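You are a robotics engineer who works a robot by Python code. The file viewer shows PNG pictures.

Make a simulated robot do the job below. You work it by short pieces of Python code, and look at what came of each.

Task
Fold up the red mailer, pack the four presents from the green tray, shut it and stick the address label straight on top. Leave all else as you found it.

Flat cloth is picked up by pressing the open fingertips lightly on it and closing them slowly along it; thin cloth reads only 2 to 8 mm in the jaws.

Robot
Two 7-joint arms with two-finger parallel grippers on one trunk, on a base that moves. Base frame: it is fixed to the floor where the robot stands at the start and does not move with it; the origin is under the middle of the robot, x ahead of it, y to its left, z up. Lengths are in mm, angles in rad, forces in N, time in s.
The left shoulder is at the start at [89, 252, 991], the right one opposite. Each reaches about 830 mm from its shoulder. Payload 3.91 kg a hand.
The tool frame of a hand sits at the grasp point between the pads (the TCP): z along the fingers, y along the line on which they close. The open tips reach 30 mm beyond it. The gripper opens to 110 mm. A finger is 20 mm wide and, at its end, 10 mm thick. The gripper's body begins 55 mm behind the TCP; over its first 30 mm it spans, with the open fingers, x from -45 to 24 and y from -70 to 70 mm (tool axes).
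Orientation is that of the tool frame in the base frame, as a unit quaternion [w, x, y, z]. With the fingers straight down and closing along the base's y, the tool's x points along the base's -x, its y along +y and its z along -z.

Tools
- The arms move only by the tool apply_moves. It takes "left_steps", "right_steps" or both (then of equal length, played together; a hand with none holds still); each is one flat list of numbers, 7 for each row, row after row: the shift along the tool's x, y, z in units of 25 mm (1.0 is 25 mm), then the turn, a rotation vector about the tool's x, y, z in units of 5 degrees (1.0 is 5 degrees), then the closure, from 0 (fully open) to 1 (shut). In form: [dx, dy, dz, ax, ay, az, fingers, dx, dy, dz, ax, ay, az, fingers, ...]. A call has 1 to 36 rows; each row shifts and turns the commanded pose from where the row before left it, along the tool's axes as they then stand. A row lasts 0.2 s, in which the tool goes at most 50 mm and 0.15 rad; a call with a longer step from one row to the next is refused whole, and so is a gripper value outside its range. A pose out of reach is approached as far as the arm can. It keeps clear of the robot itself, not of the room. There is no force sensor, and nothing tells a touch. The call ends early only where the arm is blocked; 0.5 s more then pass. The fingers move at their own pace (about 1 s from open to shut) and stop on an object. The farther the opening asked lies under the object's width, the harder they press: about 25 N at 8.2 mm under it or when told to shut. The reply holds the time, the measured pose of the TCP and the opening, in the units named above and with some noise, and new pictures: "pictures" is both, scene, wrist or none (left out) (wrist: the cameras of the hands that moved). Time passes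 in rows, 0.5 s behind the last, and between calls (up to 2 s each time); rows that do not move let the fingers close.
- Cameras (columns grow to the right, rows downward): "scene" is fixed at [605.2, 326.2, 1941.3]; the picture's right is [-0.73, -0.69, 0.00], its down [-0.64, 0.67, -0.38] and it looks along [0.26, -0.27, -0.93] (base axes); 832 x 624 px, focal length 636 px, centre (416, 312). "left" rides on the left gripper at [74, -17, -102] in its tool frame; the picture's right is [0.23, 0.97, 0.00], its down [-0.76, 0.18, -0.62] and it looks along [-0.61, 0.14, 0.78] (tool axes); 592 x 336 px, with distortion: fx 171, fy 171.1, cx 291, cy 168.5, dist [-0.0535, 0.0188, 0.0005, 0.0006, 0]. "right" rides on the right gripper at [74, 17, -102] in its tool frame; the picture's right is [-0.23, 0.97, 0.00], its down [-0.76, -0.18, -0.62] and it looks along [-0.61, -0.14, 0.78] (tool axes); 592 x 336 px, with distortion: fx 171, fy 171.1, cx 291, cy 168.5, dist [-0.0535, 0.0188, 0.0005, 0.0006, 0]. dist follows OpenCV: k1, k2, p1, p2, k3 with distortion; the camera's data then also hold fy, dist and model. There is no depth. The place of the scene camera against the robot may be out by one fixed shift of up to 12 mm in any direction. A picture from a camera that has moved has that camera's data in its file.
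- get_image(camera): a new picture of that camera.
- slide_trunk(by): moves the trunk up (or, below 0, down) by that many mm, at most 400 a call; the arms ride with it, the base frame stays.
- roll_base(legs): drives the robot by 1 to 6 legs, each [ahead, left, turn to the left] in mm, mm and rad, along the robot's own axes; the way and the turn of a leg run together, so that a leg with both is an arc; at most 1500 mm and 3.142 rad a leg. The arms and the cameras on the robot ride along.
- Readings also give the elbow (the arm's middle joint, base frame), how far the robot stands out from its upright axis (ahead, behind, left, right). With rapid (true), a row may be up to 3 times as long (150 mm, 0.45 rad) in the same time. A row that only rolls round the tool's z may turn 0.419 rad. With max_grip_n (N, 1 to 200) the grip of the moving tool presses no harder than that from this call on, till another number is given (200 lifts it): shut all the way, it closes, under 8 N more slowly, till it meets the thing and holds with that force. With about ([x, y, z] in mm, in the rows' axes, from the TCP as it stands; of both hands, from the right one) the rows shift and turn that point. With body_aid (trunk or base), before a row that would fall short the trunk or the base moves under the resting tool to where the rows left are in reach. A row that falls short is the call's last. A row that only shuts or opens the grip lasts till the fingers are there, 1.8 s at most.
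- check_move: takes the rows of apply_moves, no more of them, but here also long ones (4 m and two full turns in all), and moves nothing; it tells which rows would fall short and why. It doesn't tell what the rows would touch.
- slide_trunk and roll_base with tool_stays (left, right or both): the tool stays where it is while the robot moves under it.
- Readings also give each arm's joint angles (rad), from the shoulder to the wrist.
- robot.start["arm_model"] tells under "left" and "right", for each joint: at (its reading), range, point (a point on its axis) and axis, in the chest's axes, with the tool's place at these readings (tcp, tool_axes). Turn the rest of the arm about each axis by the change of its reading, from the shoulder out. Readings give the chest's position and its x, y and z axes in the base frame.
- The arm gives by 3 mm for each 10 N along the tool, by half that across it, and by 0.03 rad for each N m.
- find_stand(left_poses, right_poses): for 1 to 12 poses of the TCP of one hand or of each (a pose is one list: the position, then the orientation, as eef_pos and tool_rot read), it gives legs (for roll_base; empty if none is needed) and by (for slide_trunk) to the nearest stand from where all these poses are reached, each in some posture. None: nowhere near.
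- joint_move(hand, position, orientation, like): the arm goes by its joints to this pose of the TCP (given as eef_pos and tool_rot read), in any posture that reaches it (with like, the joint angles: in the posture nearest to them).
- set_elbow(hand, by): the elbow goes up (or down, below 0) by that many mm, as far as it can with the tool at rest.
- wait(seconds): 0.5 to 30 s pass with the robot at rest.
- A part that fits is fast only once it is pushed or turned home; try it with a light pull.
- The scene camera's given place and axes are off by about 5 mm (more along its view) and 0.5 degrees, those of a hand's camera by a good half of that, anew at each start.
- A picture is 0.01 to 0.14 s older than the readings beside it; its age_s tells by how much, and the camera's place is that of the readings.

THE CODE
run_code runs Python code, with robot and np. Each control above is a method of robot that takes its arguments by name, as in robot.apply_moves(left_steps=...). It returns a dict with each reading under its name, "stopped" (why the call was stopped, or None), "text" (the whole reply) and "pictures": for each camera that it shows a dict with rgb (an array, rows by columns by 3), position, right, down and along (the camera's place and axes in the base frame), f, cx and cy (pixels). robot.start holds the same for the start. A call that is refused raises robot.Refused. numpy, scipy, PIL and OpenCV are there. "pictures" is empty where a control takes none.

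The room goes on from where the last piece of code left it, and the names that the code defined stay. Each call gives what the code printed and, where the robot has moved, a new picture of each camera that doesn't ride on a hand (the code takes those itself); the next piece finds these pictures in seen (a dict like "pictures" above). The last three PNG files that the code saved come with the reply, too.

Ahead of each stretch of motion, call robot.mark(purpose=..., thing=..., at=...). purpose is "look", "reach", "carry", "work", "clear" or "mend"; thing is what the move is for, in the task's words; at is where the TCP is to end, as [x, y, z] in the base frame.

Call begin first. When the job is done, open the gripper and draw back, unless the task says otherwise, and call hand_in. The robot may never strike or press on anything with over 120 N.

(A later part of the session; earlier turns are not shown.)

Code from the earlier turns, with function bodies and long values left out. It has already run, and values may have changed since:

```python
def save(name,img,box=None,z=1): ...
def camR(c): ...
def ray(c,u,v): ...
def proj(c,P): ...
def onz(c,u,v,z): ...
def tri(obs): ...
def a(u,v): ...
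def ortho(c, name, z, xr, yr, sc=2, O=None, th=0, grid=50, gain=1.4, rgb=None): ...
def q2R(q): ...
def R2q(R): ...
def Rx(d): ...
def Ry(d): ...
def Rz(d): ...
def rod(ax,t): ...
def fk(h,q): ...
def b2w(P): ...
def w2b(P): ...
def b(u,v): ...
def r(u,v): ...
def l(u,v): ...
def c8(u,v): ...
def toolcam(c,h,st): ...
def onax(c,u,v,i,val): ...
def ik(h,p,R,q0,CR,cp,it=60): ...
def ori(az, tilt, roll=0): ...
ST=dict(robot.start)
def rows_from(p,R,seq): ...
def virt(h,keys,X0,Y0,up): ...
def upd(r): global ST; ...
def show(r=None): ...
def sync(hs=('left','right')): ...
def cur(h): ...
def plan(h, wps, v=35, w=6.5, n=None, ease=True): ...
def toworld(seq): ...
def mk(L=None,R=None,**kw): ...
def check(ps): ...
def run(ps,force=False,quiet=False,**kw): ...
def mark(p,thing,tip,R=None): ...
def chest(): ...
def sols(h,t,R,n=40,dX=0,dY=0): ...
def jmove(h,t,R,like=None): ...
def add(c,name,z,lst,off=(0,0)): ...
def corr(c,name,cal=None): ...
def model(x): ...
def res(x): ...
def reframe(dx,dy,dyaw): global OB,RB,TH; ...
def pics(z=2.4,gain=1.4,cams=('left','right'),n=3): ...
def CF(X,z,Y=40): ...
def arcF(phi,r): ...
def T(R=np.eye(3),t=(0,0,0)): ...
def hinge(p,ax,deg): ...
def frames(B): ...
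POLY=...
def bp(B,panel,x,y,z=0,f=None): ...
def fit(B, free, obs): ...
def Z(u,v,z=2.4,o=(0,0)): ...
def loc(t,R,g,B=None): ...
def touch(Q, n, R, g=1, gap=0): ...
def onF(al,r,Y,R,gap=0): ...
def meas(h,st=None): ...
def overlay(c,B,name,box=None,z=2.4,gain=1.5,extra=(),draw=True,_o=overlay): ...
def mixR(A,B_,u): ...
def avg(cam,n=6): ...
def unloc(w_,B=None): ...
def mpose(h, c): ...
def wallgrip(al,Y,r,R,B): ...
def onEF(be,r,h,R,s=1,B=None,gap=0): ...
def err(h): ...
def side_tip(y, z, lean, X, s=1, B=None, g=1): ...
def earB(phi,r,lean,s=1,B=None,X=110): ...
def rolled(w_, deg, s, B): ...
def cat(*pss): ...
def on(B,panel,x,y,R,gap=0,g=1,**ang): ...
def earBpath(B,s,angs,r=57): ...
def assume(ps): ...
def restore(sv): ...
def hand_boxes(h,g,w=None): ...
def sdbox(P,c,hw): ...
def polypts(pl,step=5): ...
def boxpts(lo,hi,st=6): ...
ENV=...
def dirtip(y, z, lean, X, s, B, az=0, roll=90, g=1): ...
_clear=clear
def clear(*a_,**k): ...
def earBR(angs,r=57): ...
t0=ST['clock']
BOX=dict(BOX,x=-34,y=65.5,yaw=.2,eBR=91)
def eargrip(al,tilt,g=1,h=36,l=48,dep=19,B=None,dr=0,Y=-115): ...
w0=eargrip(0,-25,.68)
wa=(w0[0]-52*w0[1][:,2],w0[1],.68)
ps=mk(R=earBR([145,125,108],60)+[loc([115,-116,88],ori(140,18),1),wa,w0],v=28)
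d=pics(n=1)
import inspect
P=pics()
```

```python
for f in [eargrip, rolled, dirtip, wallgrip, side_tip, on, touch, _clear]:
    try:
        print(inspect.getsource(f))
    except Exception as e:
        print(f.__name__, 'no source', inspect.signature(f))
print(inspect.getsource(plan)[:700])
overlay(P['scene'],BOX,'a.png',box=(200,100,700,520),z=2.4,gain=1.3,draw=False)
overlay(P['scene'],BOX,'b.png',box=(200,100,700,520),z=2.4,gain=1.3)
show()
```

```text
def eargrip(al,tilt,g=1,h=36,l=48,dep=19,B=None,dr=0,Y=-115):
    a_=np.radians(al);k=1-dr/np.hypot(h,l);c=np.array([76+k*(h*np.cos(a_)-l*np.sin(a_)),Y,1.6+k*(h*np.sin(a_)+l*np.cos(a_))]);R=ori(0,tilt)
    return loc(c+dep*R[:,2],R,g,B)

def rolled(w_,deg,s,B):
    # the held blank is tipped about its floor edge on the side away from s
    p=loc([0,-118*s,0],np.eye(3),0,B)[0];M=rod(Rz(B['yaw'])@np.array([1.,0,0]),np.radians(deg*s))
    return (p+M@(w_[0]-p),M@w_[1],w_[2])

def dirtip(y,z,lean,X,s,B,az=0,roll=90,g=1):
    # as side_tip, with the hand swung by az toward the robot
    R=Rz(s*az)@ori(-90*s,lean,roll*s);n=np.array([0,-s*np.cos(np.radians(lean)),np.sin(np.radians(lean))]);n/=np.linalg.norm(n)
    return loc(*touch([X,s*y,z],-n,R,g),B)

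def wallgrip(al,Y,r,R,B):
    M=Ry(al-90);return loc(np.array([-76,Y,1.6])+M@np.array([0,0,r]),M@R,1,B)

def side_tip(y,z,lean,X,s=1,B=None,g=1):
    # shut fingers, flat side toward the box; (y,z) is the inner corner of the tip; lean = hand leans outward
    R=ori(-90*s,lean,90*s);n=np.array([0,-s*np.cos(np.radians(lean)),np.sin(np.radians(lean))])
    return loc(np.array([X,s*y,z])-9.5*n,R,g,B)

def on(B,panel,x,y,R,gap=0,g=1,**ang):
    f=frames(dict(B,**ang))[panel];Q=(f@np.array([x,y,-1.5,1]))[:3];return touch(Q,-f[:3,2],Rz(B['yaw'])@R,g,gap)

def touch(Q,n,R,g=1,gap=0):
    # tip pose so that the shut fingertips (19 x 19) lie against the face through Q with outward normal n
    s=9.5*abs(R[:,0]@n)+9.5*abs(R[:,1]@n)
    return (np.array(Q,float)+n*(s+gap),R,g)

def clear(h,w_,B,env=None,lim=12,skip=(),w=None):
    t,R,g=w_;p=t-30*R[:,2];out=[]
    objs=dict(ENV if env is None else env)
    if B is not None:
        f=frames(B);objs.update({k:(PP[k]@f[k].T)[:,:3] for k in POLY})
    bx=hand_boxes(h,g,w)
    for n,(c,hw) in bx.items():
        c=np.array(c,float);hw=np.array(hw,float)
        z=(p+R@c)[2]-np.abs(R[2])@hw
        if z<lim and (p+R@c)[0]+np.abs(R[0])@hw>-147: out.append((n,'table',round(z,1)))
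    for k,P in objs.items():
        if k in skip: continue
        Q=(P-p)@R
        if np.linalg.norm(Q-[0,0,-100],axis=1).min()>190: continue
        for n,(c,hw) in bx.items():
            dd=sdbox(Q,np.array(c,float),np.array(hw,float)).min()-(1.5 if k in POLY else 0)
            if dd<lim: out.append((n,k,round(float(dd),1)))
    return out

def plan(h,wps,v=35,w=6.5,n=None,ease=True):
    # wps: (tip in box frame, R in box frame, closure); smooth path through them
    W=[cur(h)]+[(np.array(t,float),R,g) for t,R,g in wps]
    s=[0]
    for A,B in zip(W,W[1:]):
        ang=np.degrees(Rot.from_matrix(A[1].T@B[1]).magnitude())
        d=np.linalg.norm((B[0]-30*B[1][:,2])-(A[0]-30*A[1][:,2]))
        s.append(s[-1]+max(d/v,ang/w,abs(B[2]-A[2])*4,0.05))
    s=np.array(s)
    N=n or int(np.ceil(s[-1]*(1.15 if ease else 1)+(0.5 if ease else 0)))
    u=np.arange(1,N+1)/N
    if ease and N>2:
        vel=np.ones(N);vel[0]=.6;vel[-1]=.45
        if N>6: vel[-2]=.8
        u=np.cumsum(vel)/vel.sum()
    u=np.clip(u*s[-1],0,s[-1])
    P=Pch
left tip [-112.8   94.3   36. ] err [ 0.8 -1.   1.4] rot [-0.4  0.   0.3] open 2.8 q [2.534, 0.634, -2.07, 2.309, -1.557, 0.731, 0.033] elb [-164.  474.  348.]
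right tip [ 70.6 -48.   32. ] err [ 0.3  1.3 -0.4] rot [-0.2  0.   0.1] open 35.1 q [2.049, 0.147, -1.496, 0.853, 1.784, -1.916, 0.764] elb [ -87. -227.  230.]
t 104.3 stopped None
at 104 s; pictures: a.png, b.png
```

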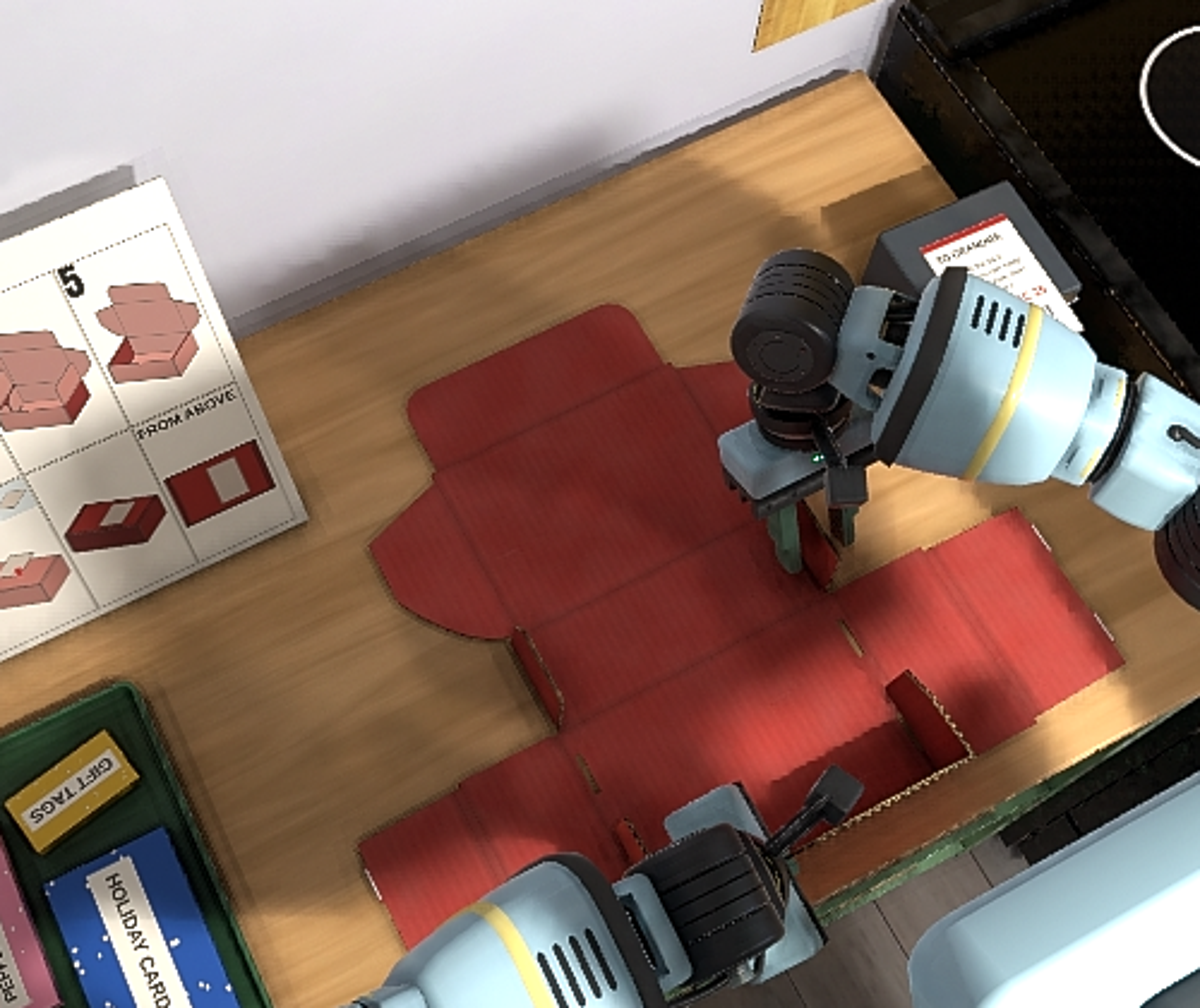

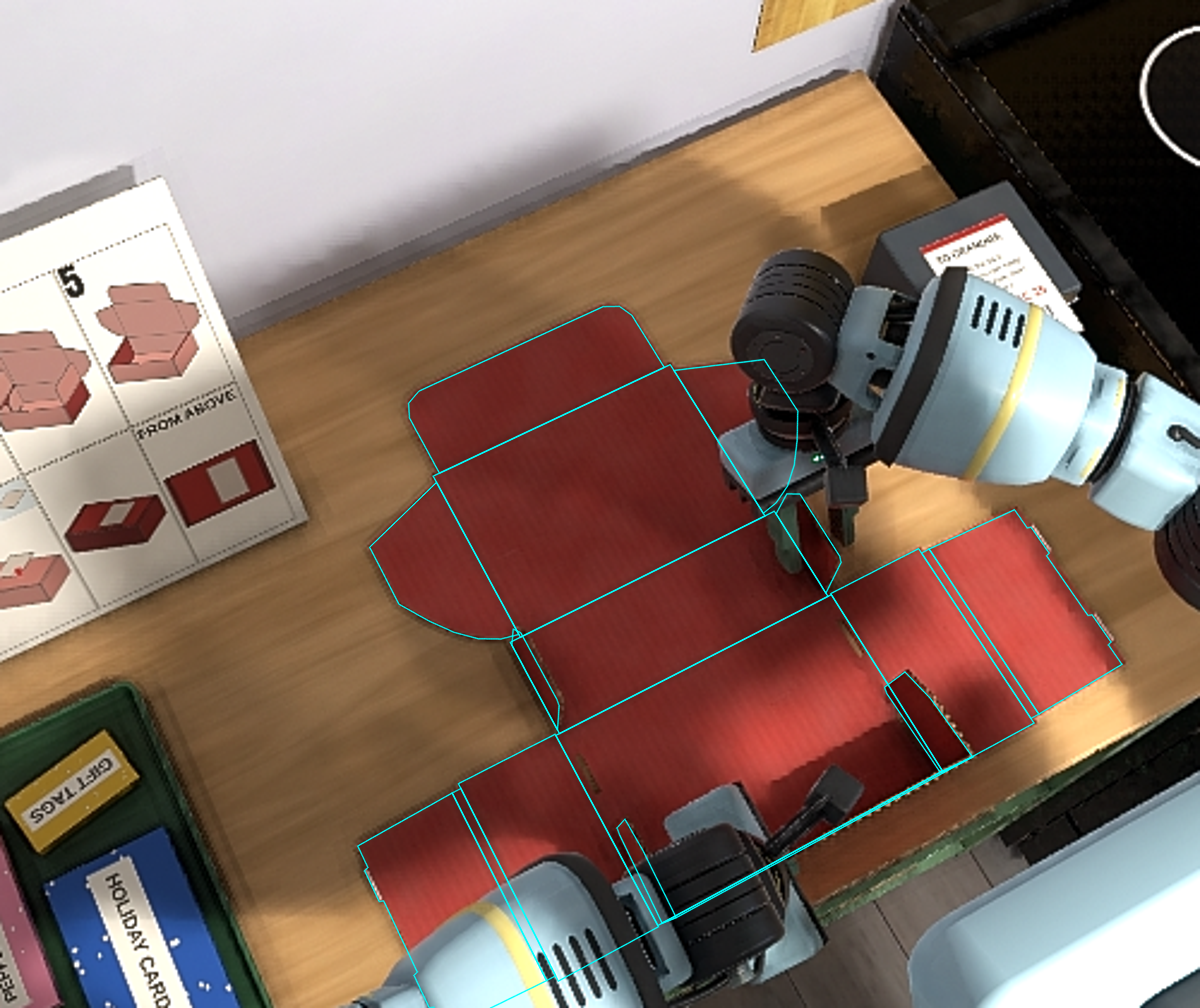

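```python
BOX['y']=64.8
g0=eargrip(0,-25,1,Y=-115.5)
end=eargrip(90,21,dr=2)
mark('work','fold up the back wall of the red mailer',end[0],end[1])
ok=run({'right':[g0]},quiet=True,max_grip_n=14)
show()
if ok and ST['right_gripper_opening' if 'right_gripper_opening' in ST else [k for k in ST if 'right' in k and 'open' in k][0]]>1:
    ps=mk(R=[eargrip(a,a-25,dr=d) for a,d in((11,.3),(22,.7),(34,1),(45,1.5))],v=14,w=6)
    run(ps)
P=pics()
B1=dict(BOX,B=45)
overlay(P['right'],B1,'b.png',gain=1.3)
```

```text
left tip [-112.7   94.2   36. ] err [ 0.8 -1.1  1.4] rot [-0.4  0.   0.3] open 2.8 q [2.534, 0.634, -2.07, 2.309, -1.557, 0.731, 0.033] elb [-164.  474.  348.]
right tip [ 71.  -49.3  31.6] err [ 0.7  1.2 -0.8] rot [-0.2  0.   0.1] open 19.9 q [2.047, 0.15, -1.496, 0.855, 1.782, -1.918, 0.761] elb [ -88. -227.  226.]
t 105.0 stopped None
left tip [-113.6   94.3   36. ] err [ 0.1 -1.   1.4] rot [-0.5  0.3 -0.1] open 2.8 q [2.534, 0.635, -2.068, 2.309, -1.546, 0.731, 0.021] elb [-163.  473.  351.]
right tip [ 41.  -49.2  43.2] err [0.4 0.7 1.6] rot [-0.1  0.1  0.1] open 2.4 q [2.105, 0.524, -1.555, 1.908, 1.241, -1.524, 1.393] elb [-116. -346.  245.]
t 107.9 stopped None
at 108 s; pictures: scene, a.png, b.png
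```

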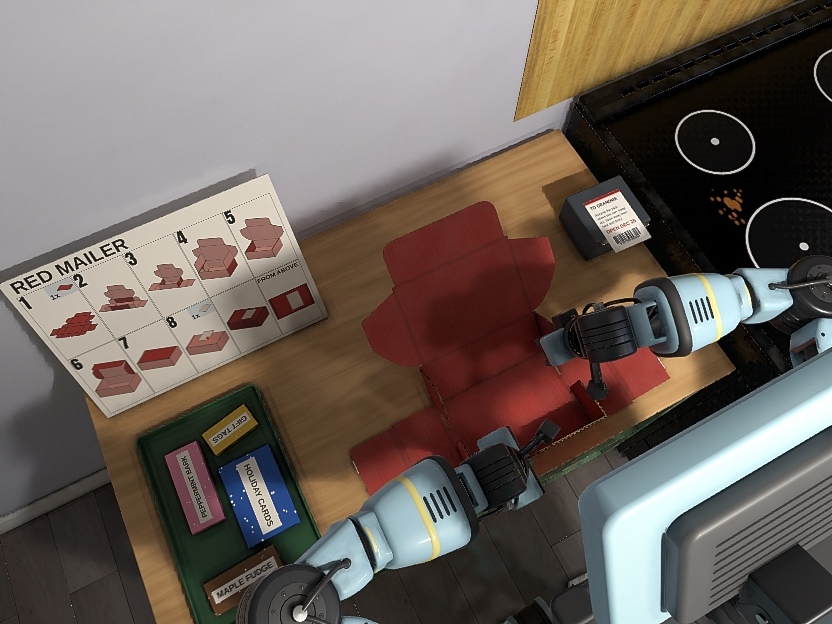

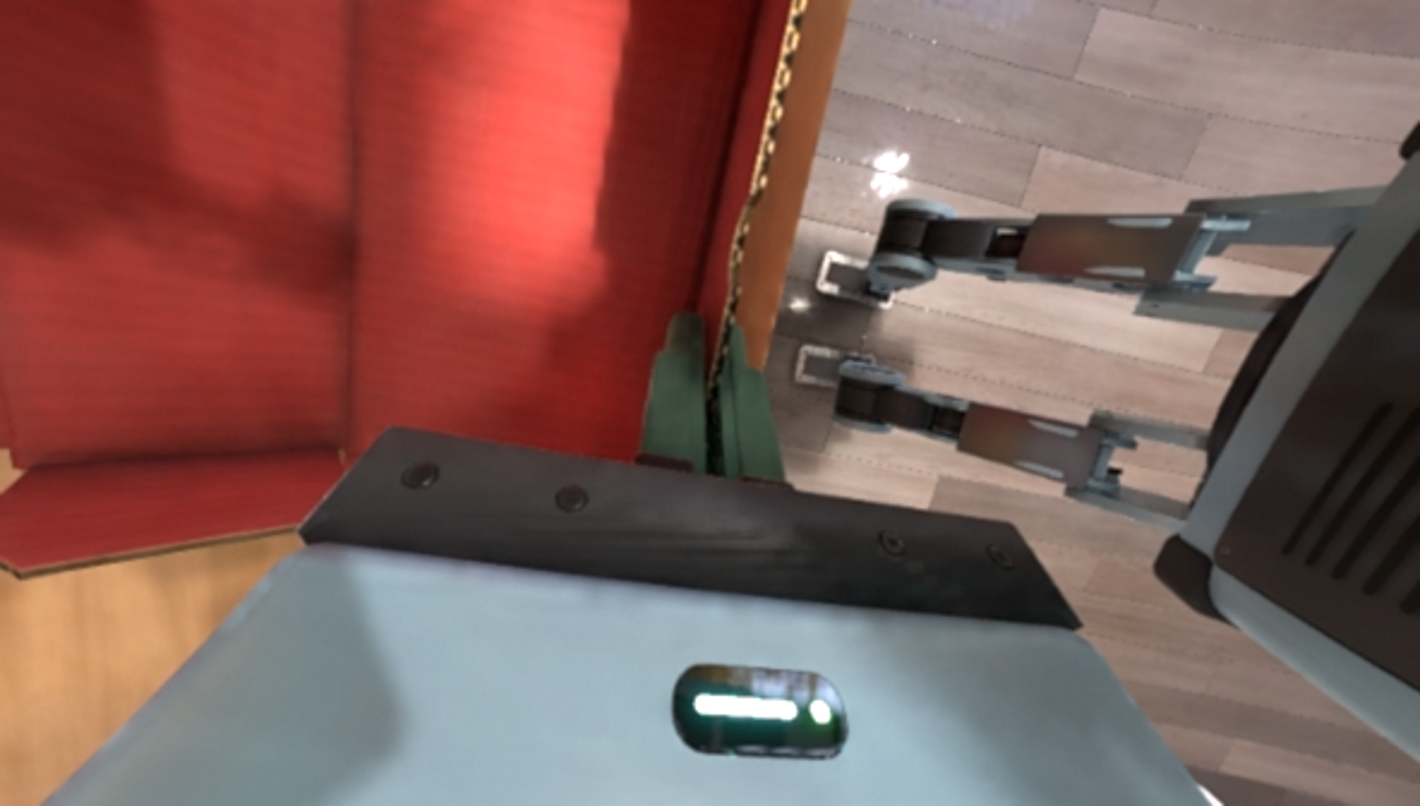

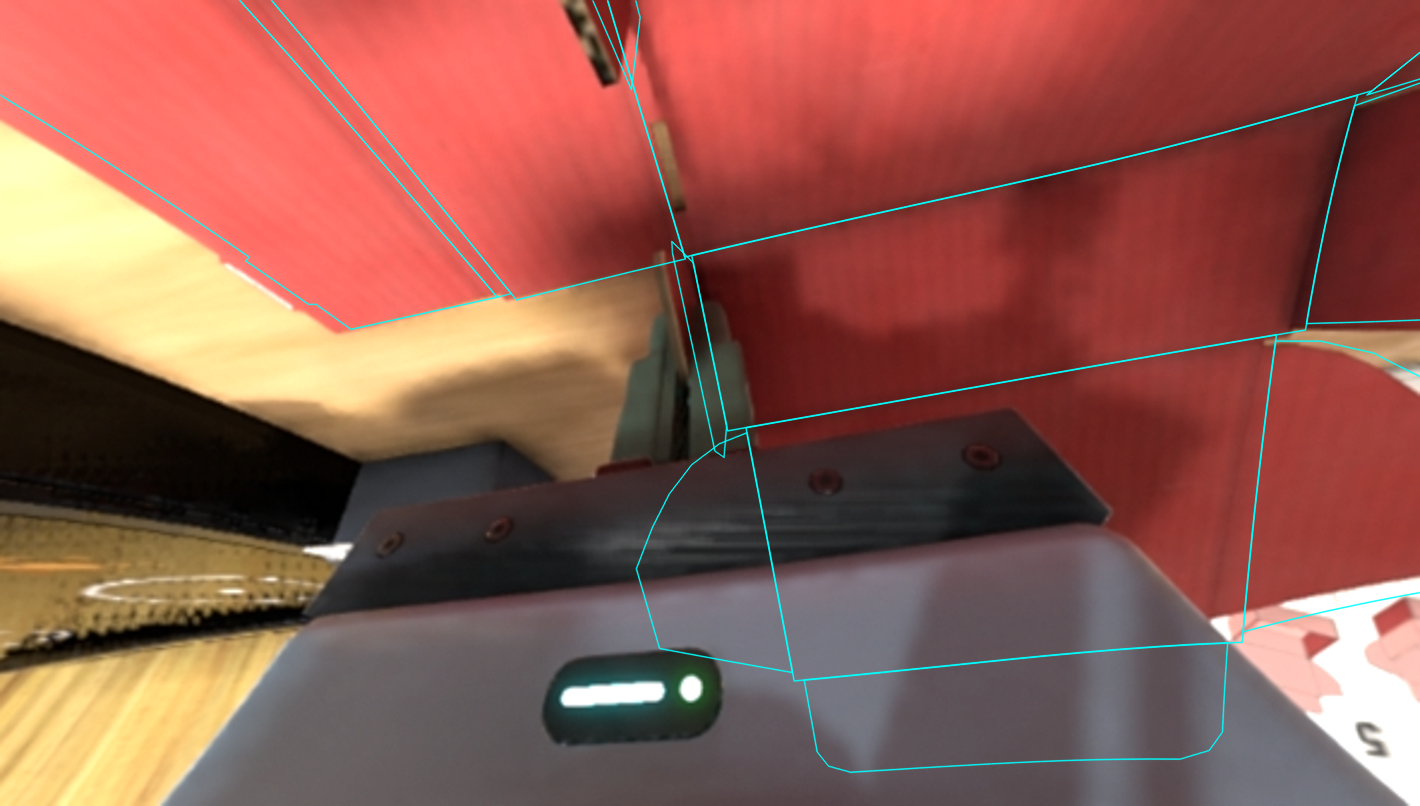

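```python
ps=mk(R=[eargrip(a,t,dr=d,Y=-114.5) for a,t,d in((55,21,1.7),(65,21,2),(75,21,2),(86,21,2))],v=12,w=6)
run(ps)
P=pics()
B1=dict(BOX,B=86)
overlay(P['right'],B1,'b.png',gain=1.3)
overlay(P['scene'],B1,'c.png',box=(200,100,700,520),z=2.4,gain=1.3)
```

```text
left tip [-117.3   95.9   34.9] err [-3.2  0.6  0.3] rot [-0.4  0.7 -0.5] open 2.8 q [2.534, 0.641, -2.065, 2.309, -1.525, 0.735, -0.002] elb [-163.  474.  347.]
right tip [  7.3 -50.1  28.6] err [ 1.3 -0.5  6.5] rot [ 0.1 -1.4 -0.3] open 3.1 q [2.091, 0.552, -1.595, 2.065, 1.161, -1.531, 1.534] elb [-119. -356.  240.]
t 109.3 stopped None
at 109 s; pictures: scene, a.png, b.png, c.png
```

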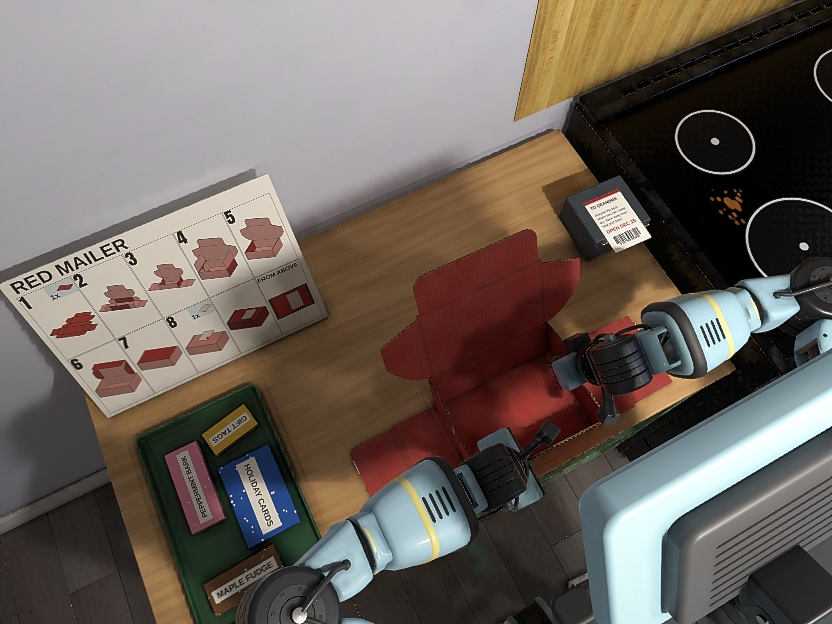

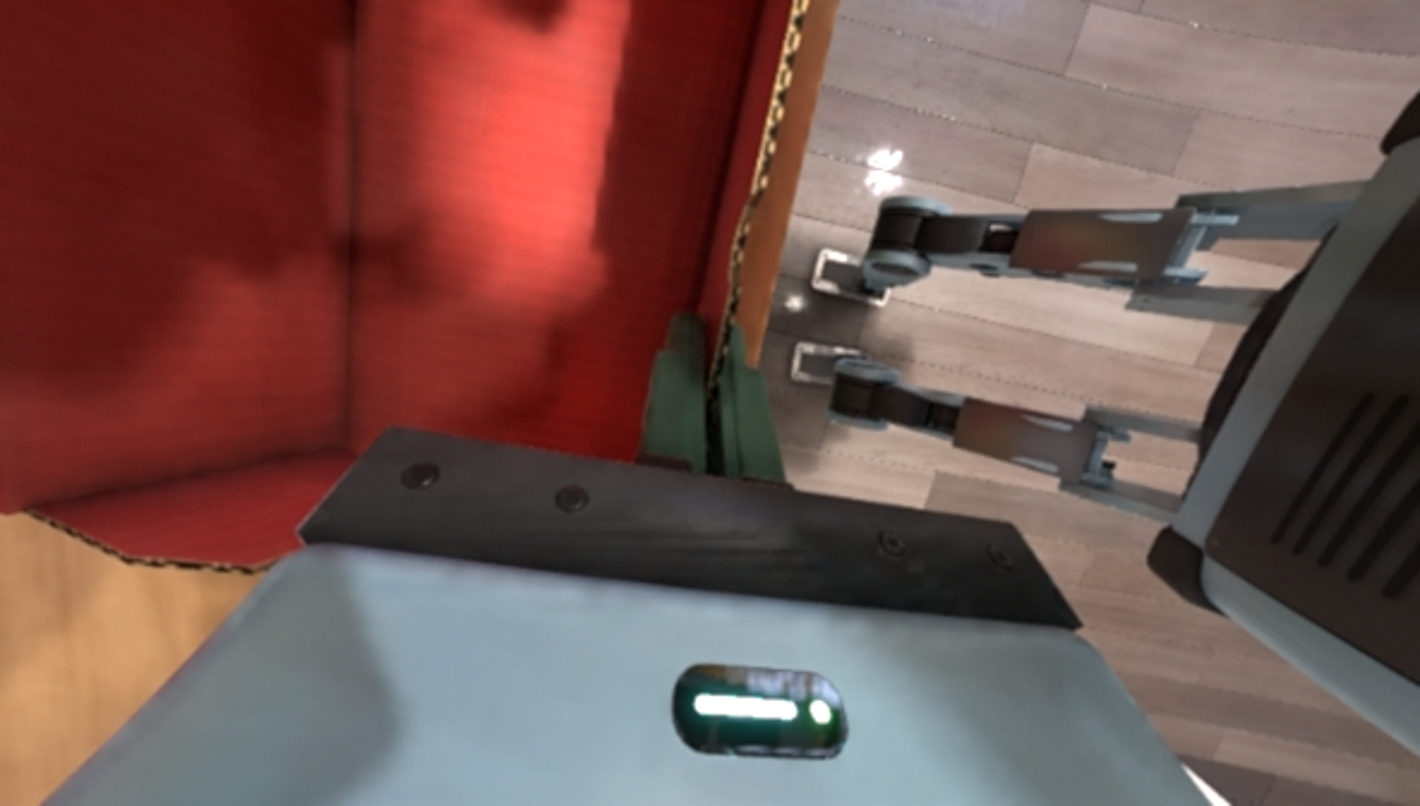

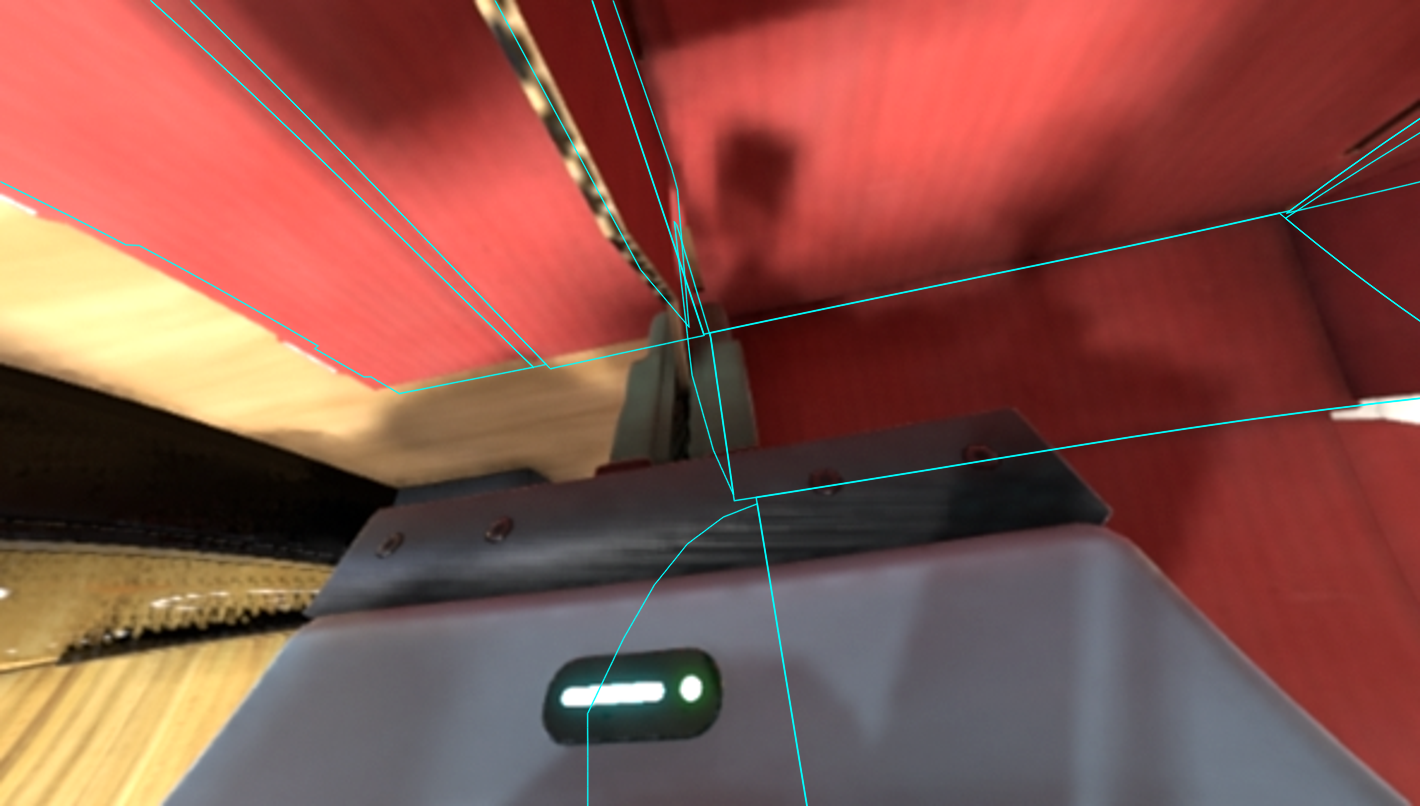

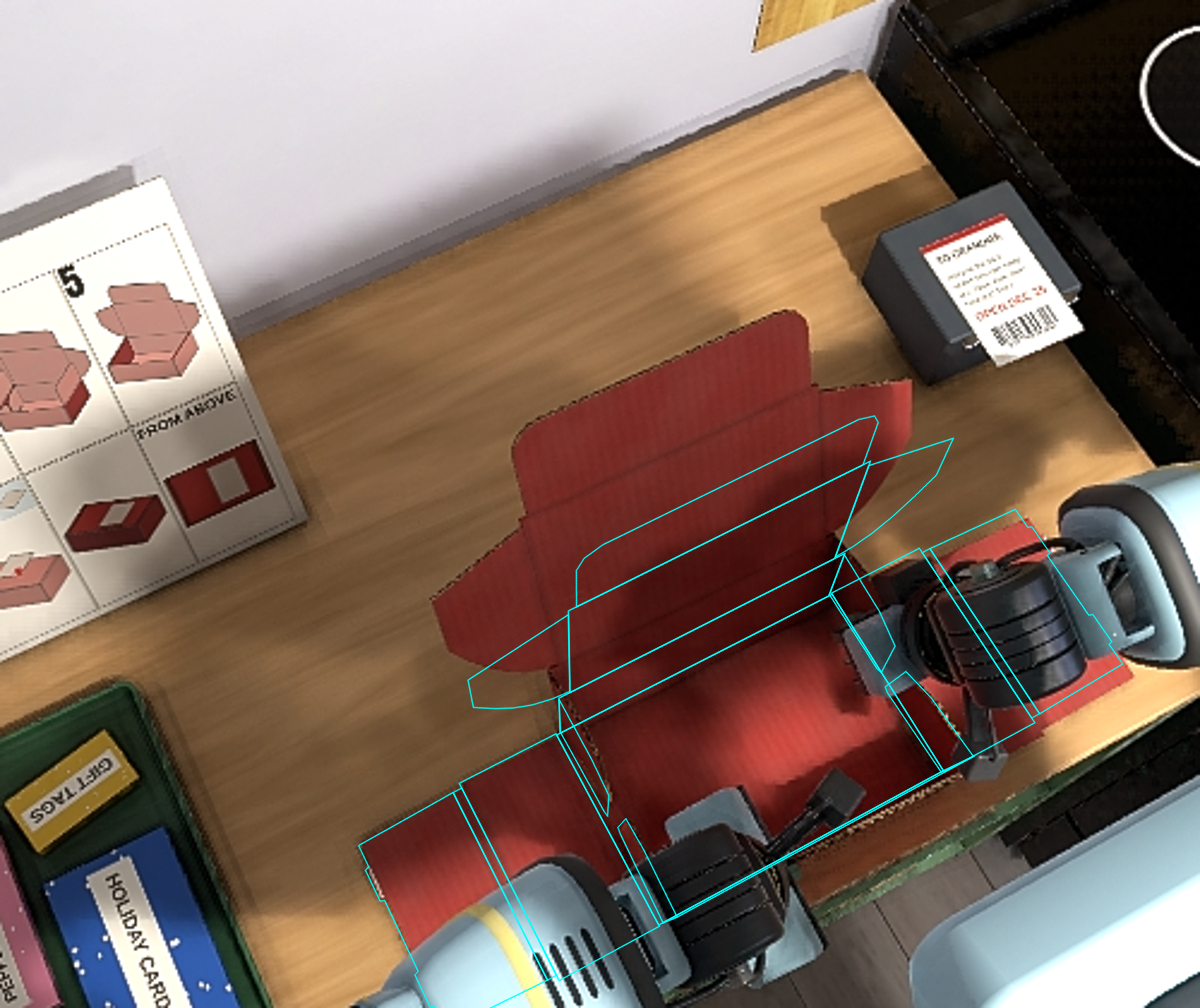

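```python
s=P['scene'];r=P['right'];l=P['left']
zs=lambda u,v:Z(u,v,2.4,(200,100))
zr=lambda u,v:Z(u,v,2.4,(0,0))
obs=[(s,'lid',(303,106.5),zs(520,517)),(s,'lid',(303,-106.5),zs(820,386)),(s,'B',(154.5,115),zs(548,672)),(s,'iR',(70,-280.5),zs(1022,520)),(s,'iR',(-70,-280.5),zs(1133,675)),(s,'iL',(70,280.5),zs(358,850)),
(r,'B',(154.5,115),zr(1368,400)),(r,'floor',(76,115),zr(1283,213)),(r,'iR',(70,-280.5),zr(375,389)),(l,'floor',(76,115),zr(348,450)),(l,'B',(154.5,115),zr(18,510))]
B1=fit(dict(BOX,B=70),['x','y','yaw','B','lid'],obs)
overlay(r,B1,'a.png',gain=1.3);overlay(l,B1,'b.png',gain=1.3)
overlay(s,B1,'c.png',box=(350,200,700,500),z=3.5,gain=1.3)
print(clear('right',meas('right')+(0.975,),B1))
```

```text
{'x': -38.9, 'y': 64.7, 'yaw': -0.9, 'B': 68.2, 'lid': -2.4} res [2.  2.7 0.4 1.1 1.6 2.8 2.3 2.1 2.9 2.5 0.6]
[('tip+', 'eBR', -0.4), ('fin+', 'eBR', -0.8), ('tip-', 'eBR', -0.6), ('fin-', 'eBR', -0.2)]
at 109 s; pictures: a.png, b.png, c.png
```

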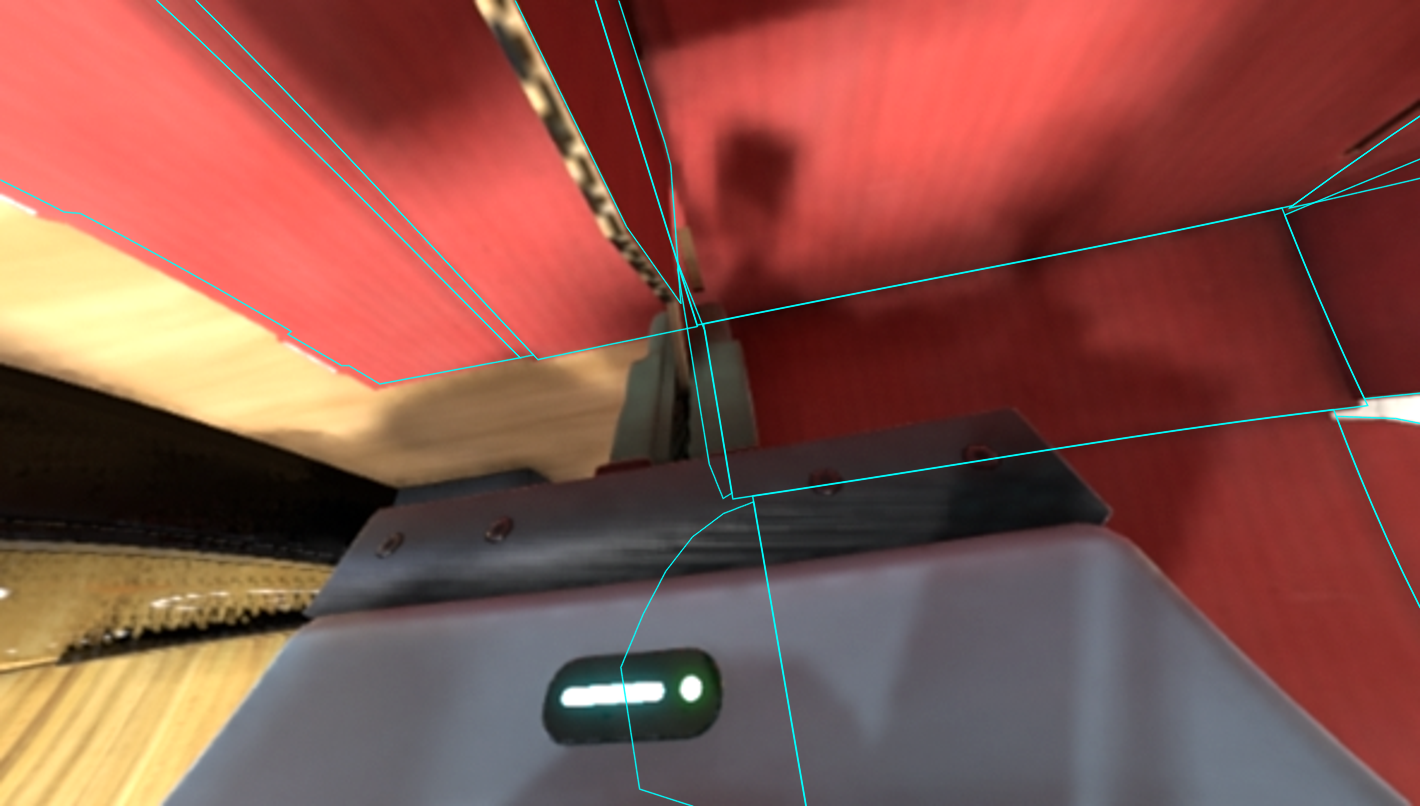

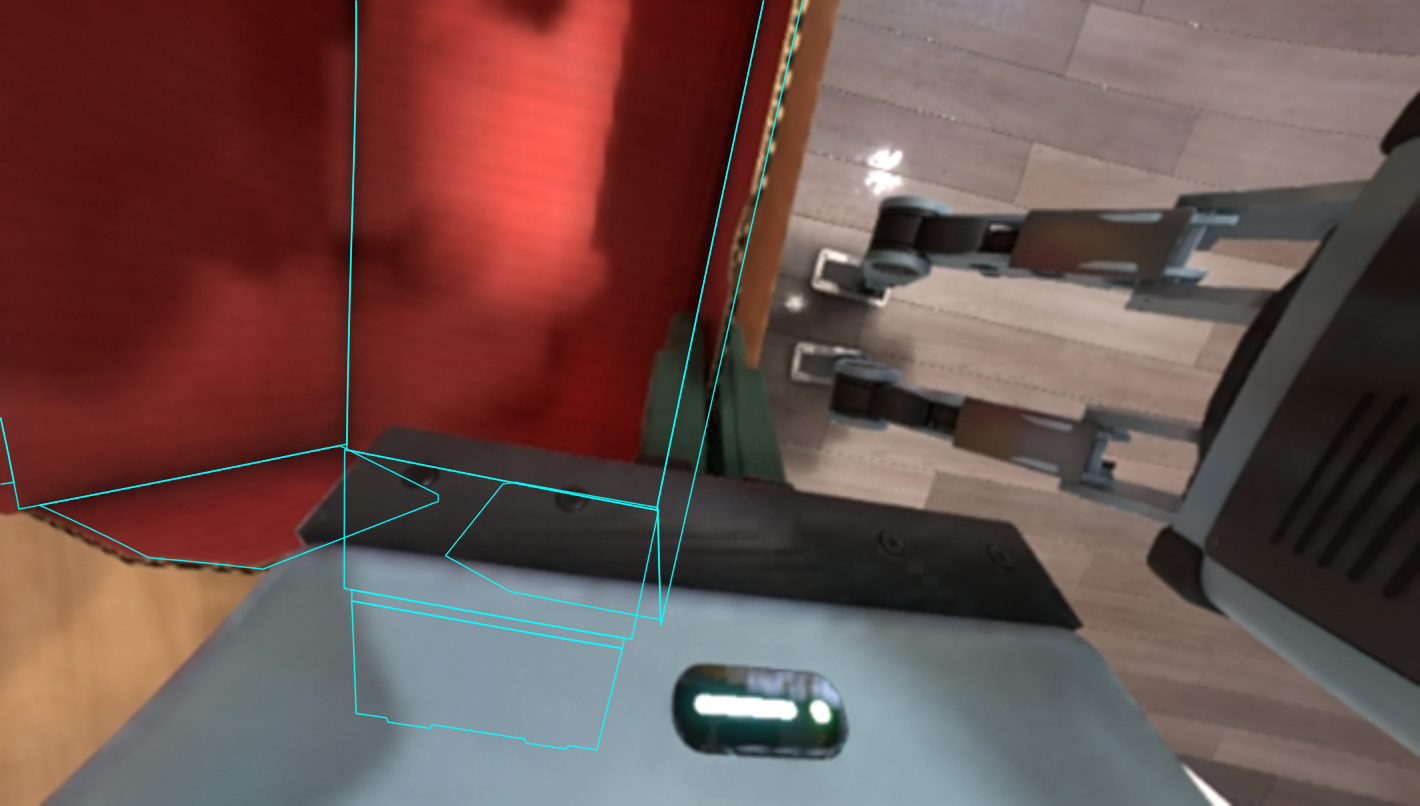

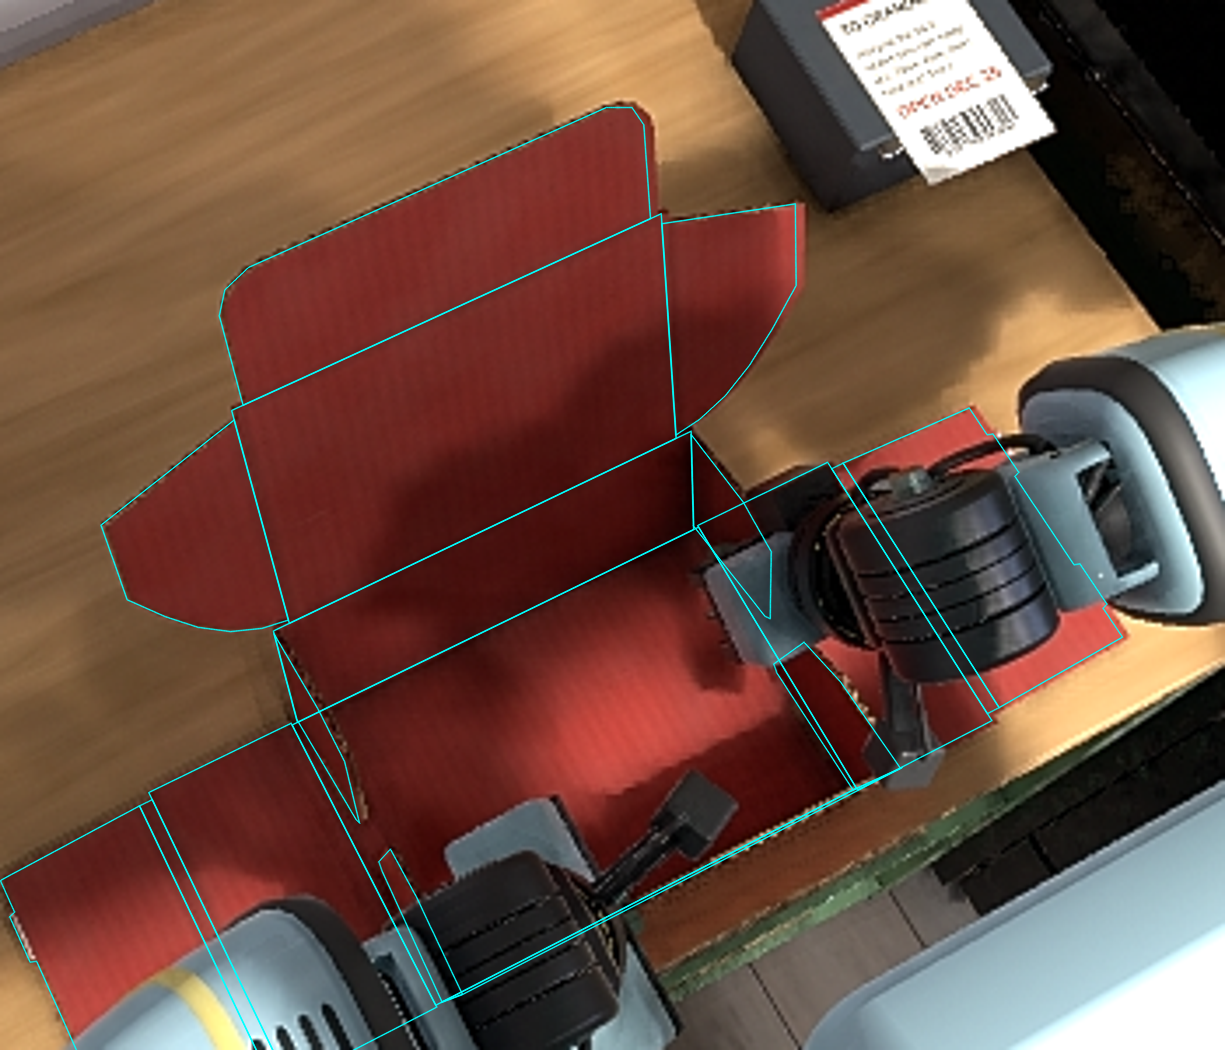

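```python
t0,R0,_=cur('right')
def piv(a,h=43,l=63.4):
    a=np.radians(a);return np.array([h*np.cos(a)-l*np.sin(a),0,h*np.sin(a)+l*np.cos(a)])
wps=[(t0+piv(a)-piv(68)+np.array([dx,0.3,dz]),R0,1) for a,dx,dz in((75,1,.5),(81,2,1),(87,2.5,1.5))]
print(wps[-1][0])
run(mk(R=wps,v=9),max_grip_n=10)
P=pics();s=P['scene'];r=P['right'];l=P['left']
B2=dict(B1,B=87,x=-37.5,yaw=-.6)
overlay(r,B2,'a.png',gain=1.3);overlay(l,B2,'b.png',gain=1.3)
overlay(s,B2,'c.png',box=(350,200,700,500),z=3.5,gain=1.3)
```

```text
[-10.54 -49.26   5.95]
left tip [-116.7   95.9   34.9] err [-2.7  0.6  0.3] rot [-0.4  0.7 -0.5] open 2.8 q [2.534, 0.639, -2.065, 2.309, -1.524, 0.735, -0.002] elb [-163.  474.  347.]
right tip [ -6.5 -48.8   9.6] err [3.7 0.6 3.5] rot [-0.1 -0.8 -0.3] open 2.7 q [2.059, 0.553, -1.618, 2.107, 1.124, -1.534, 1.578] elb [-120. -354.  227.]
t 110.4 stopped None
at 110 s; pictures: scene, a.png, b.png, c.png
```

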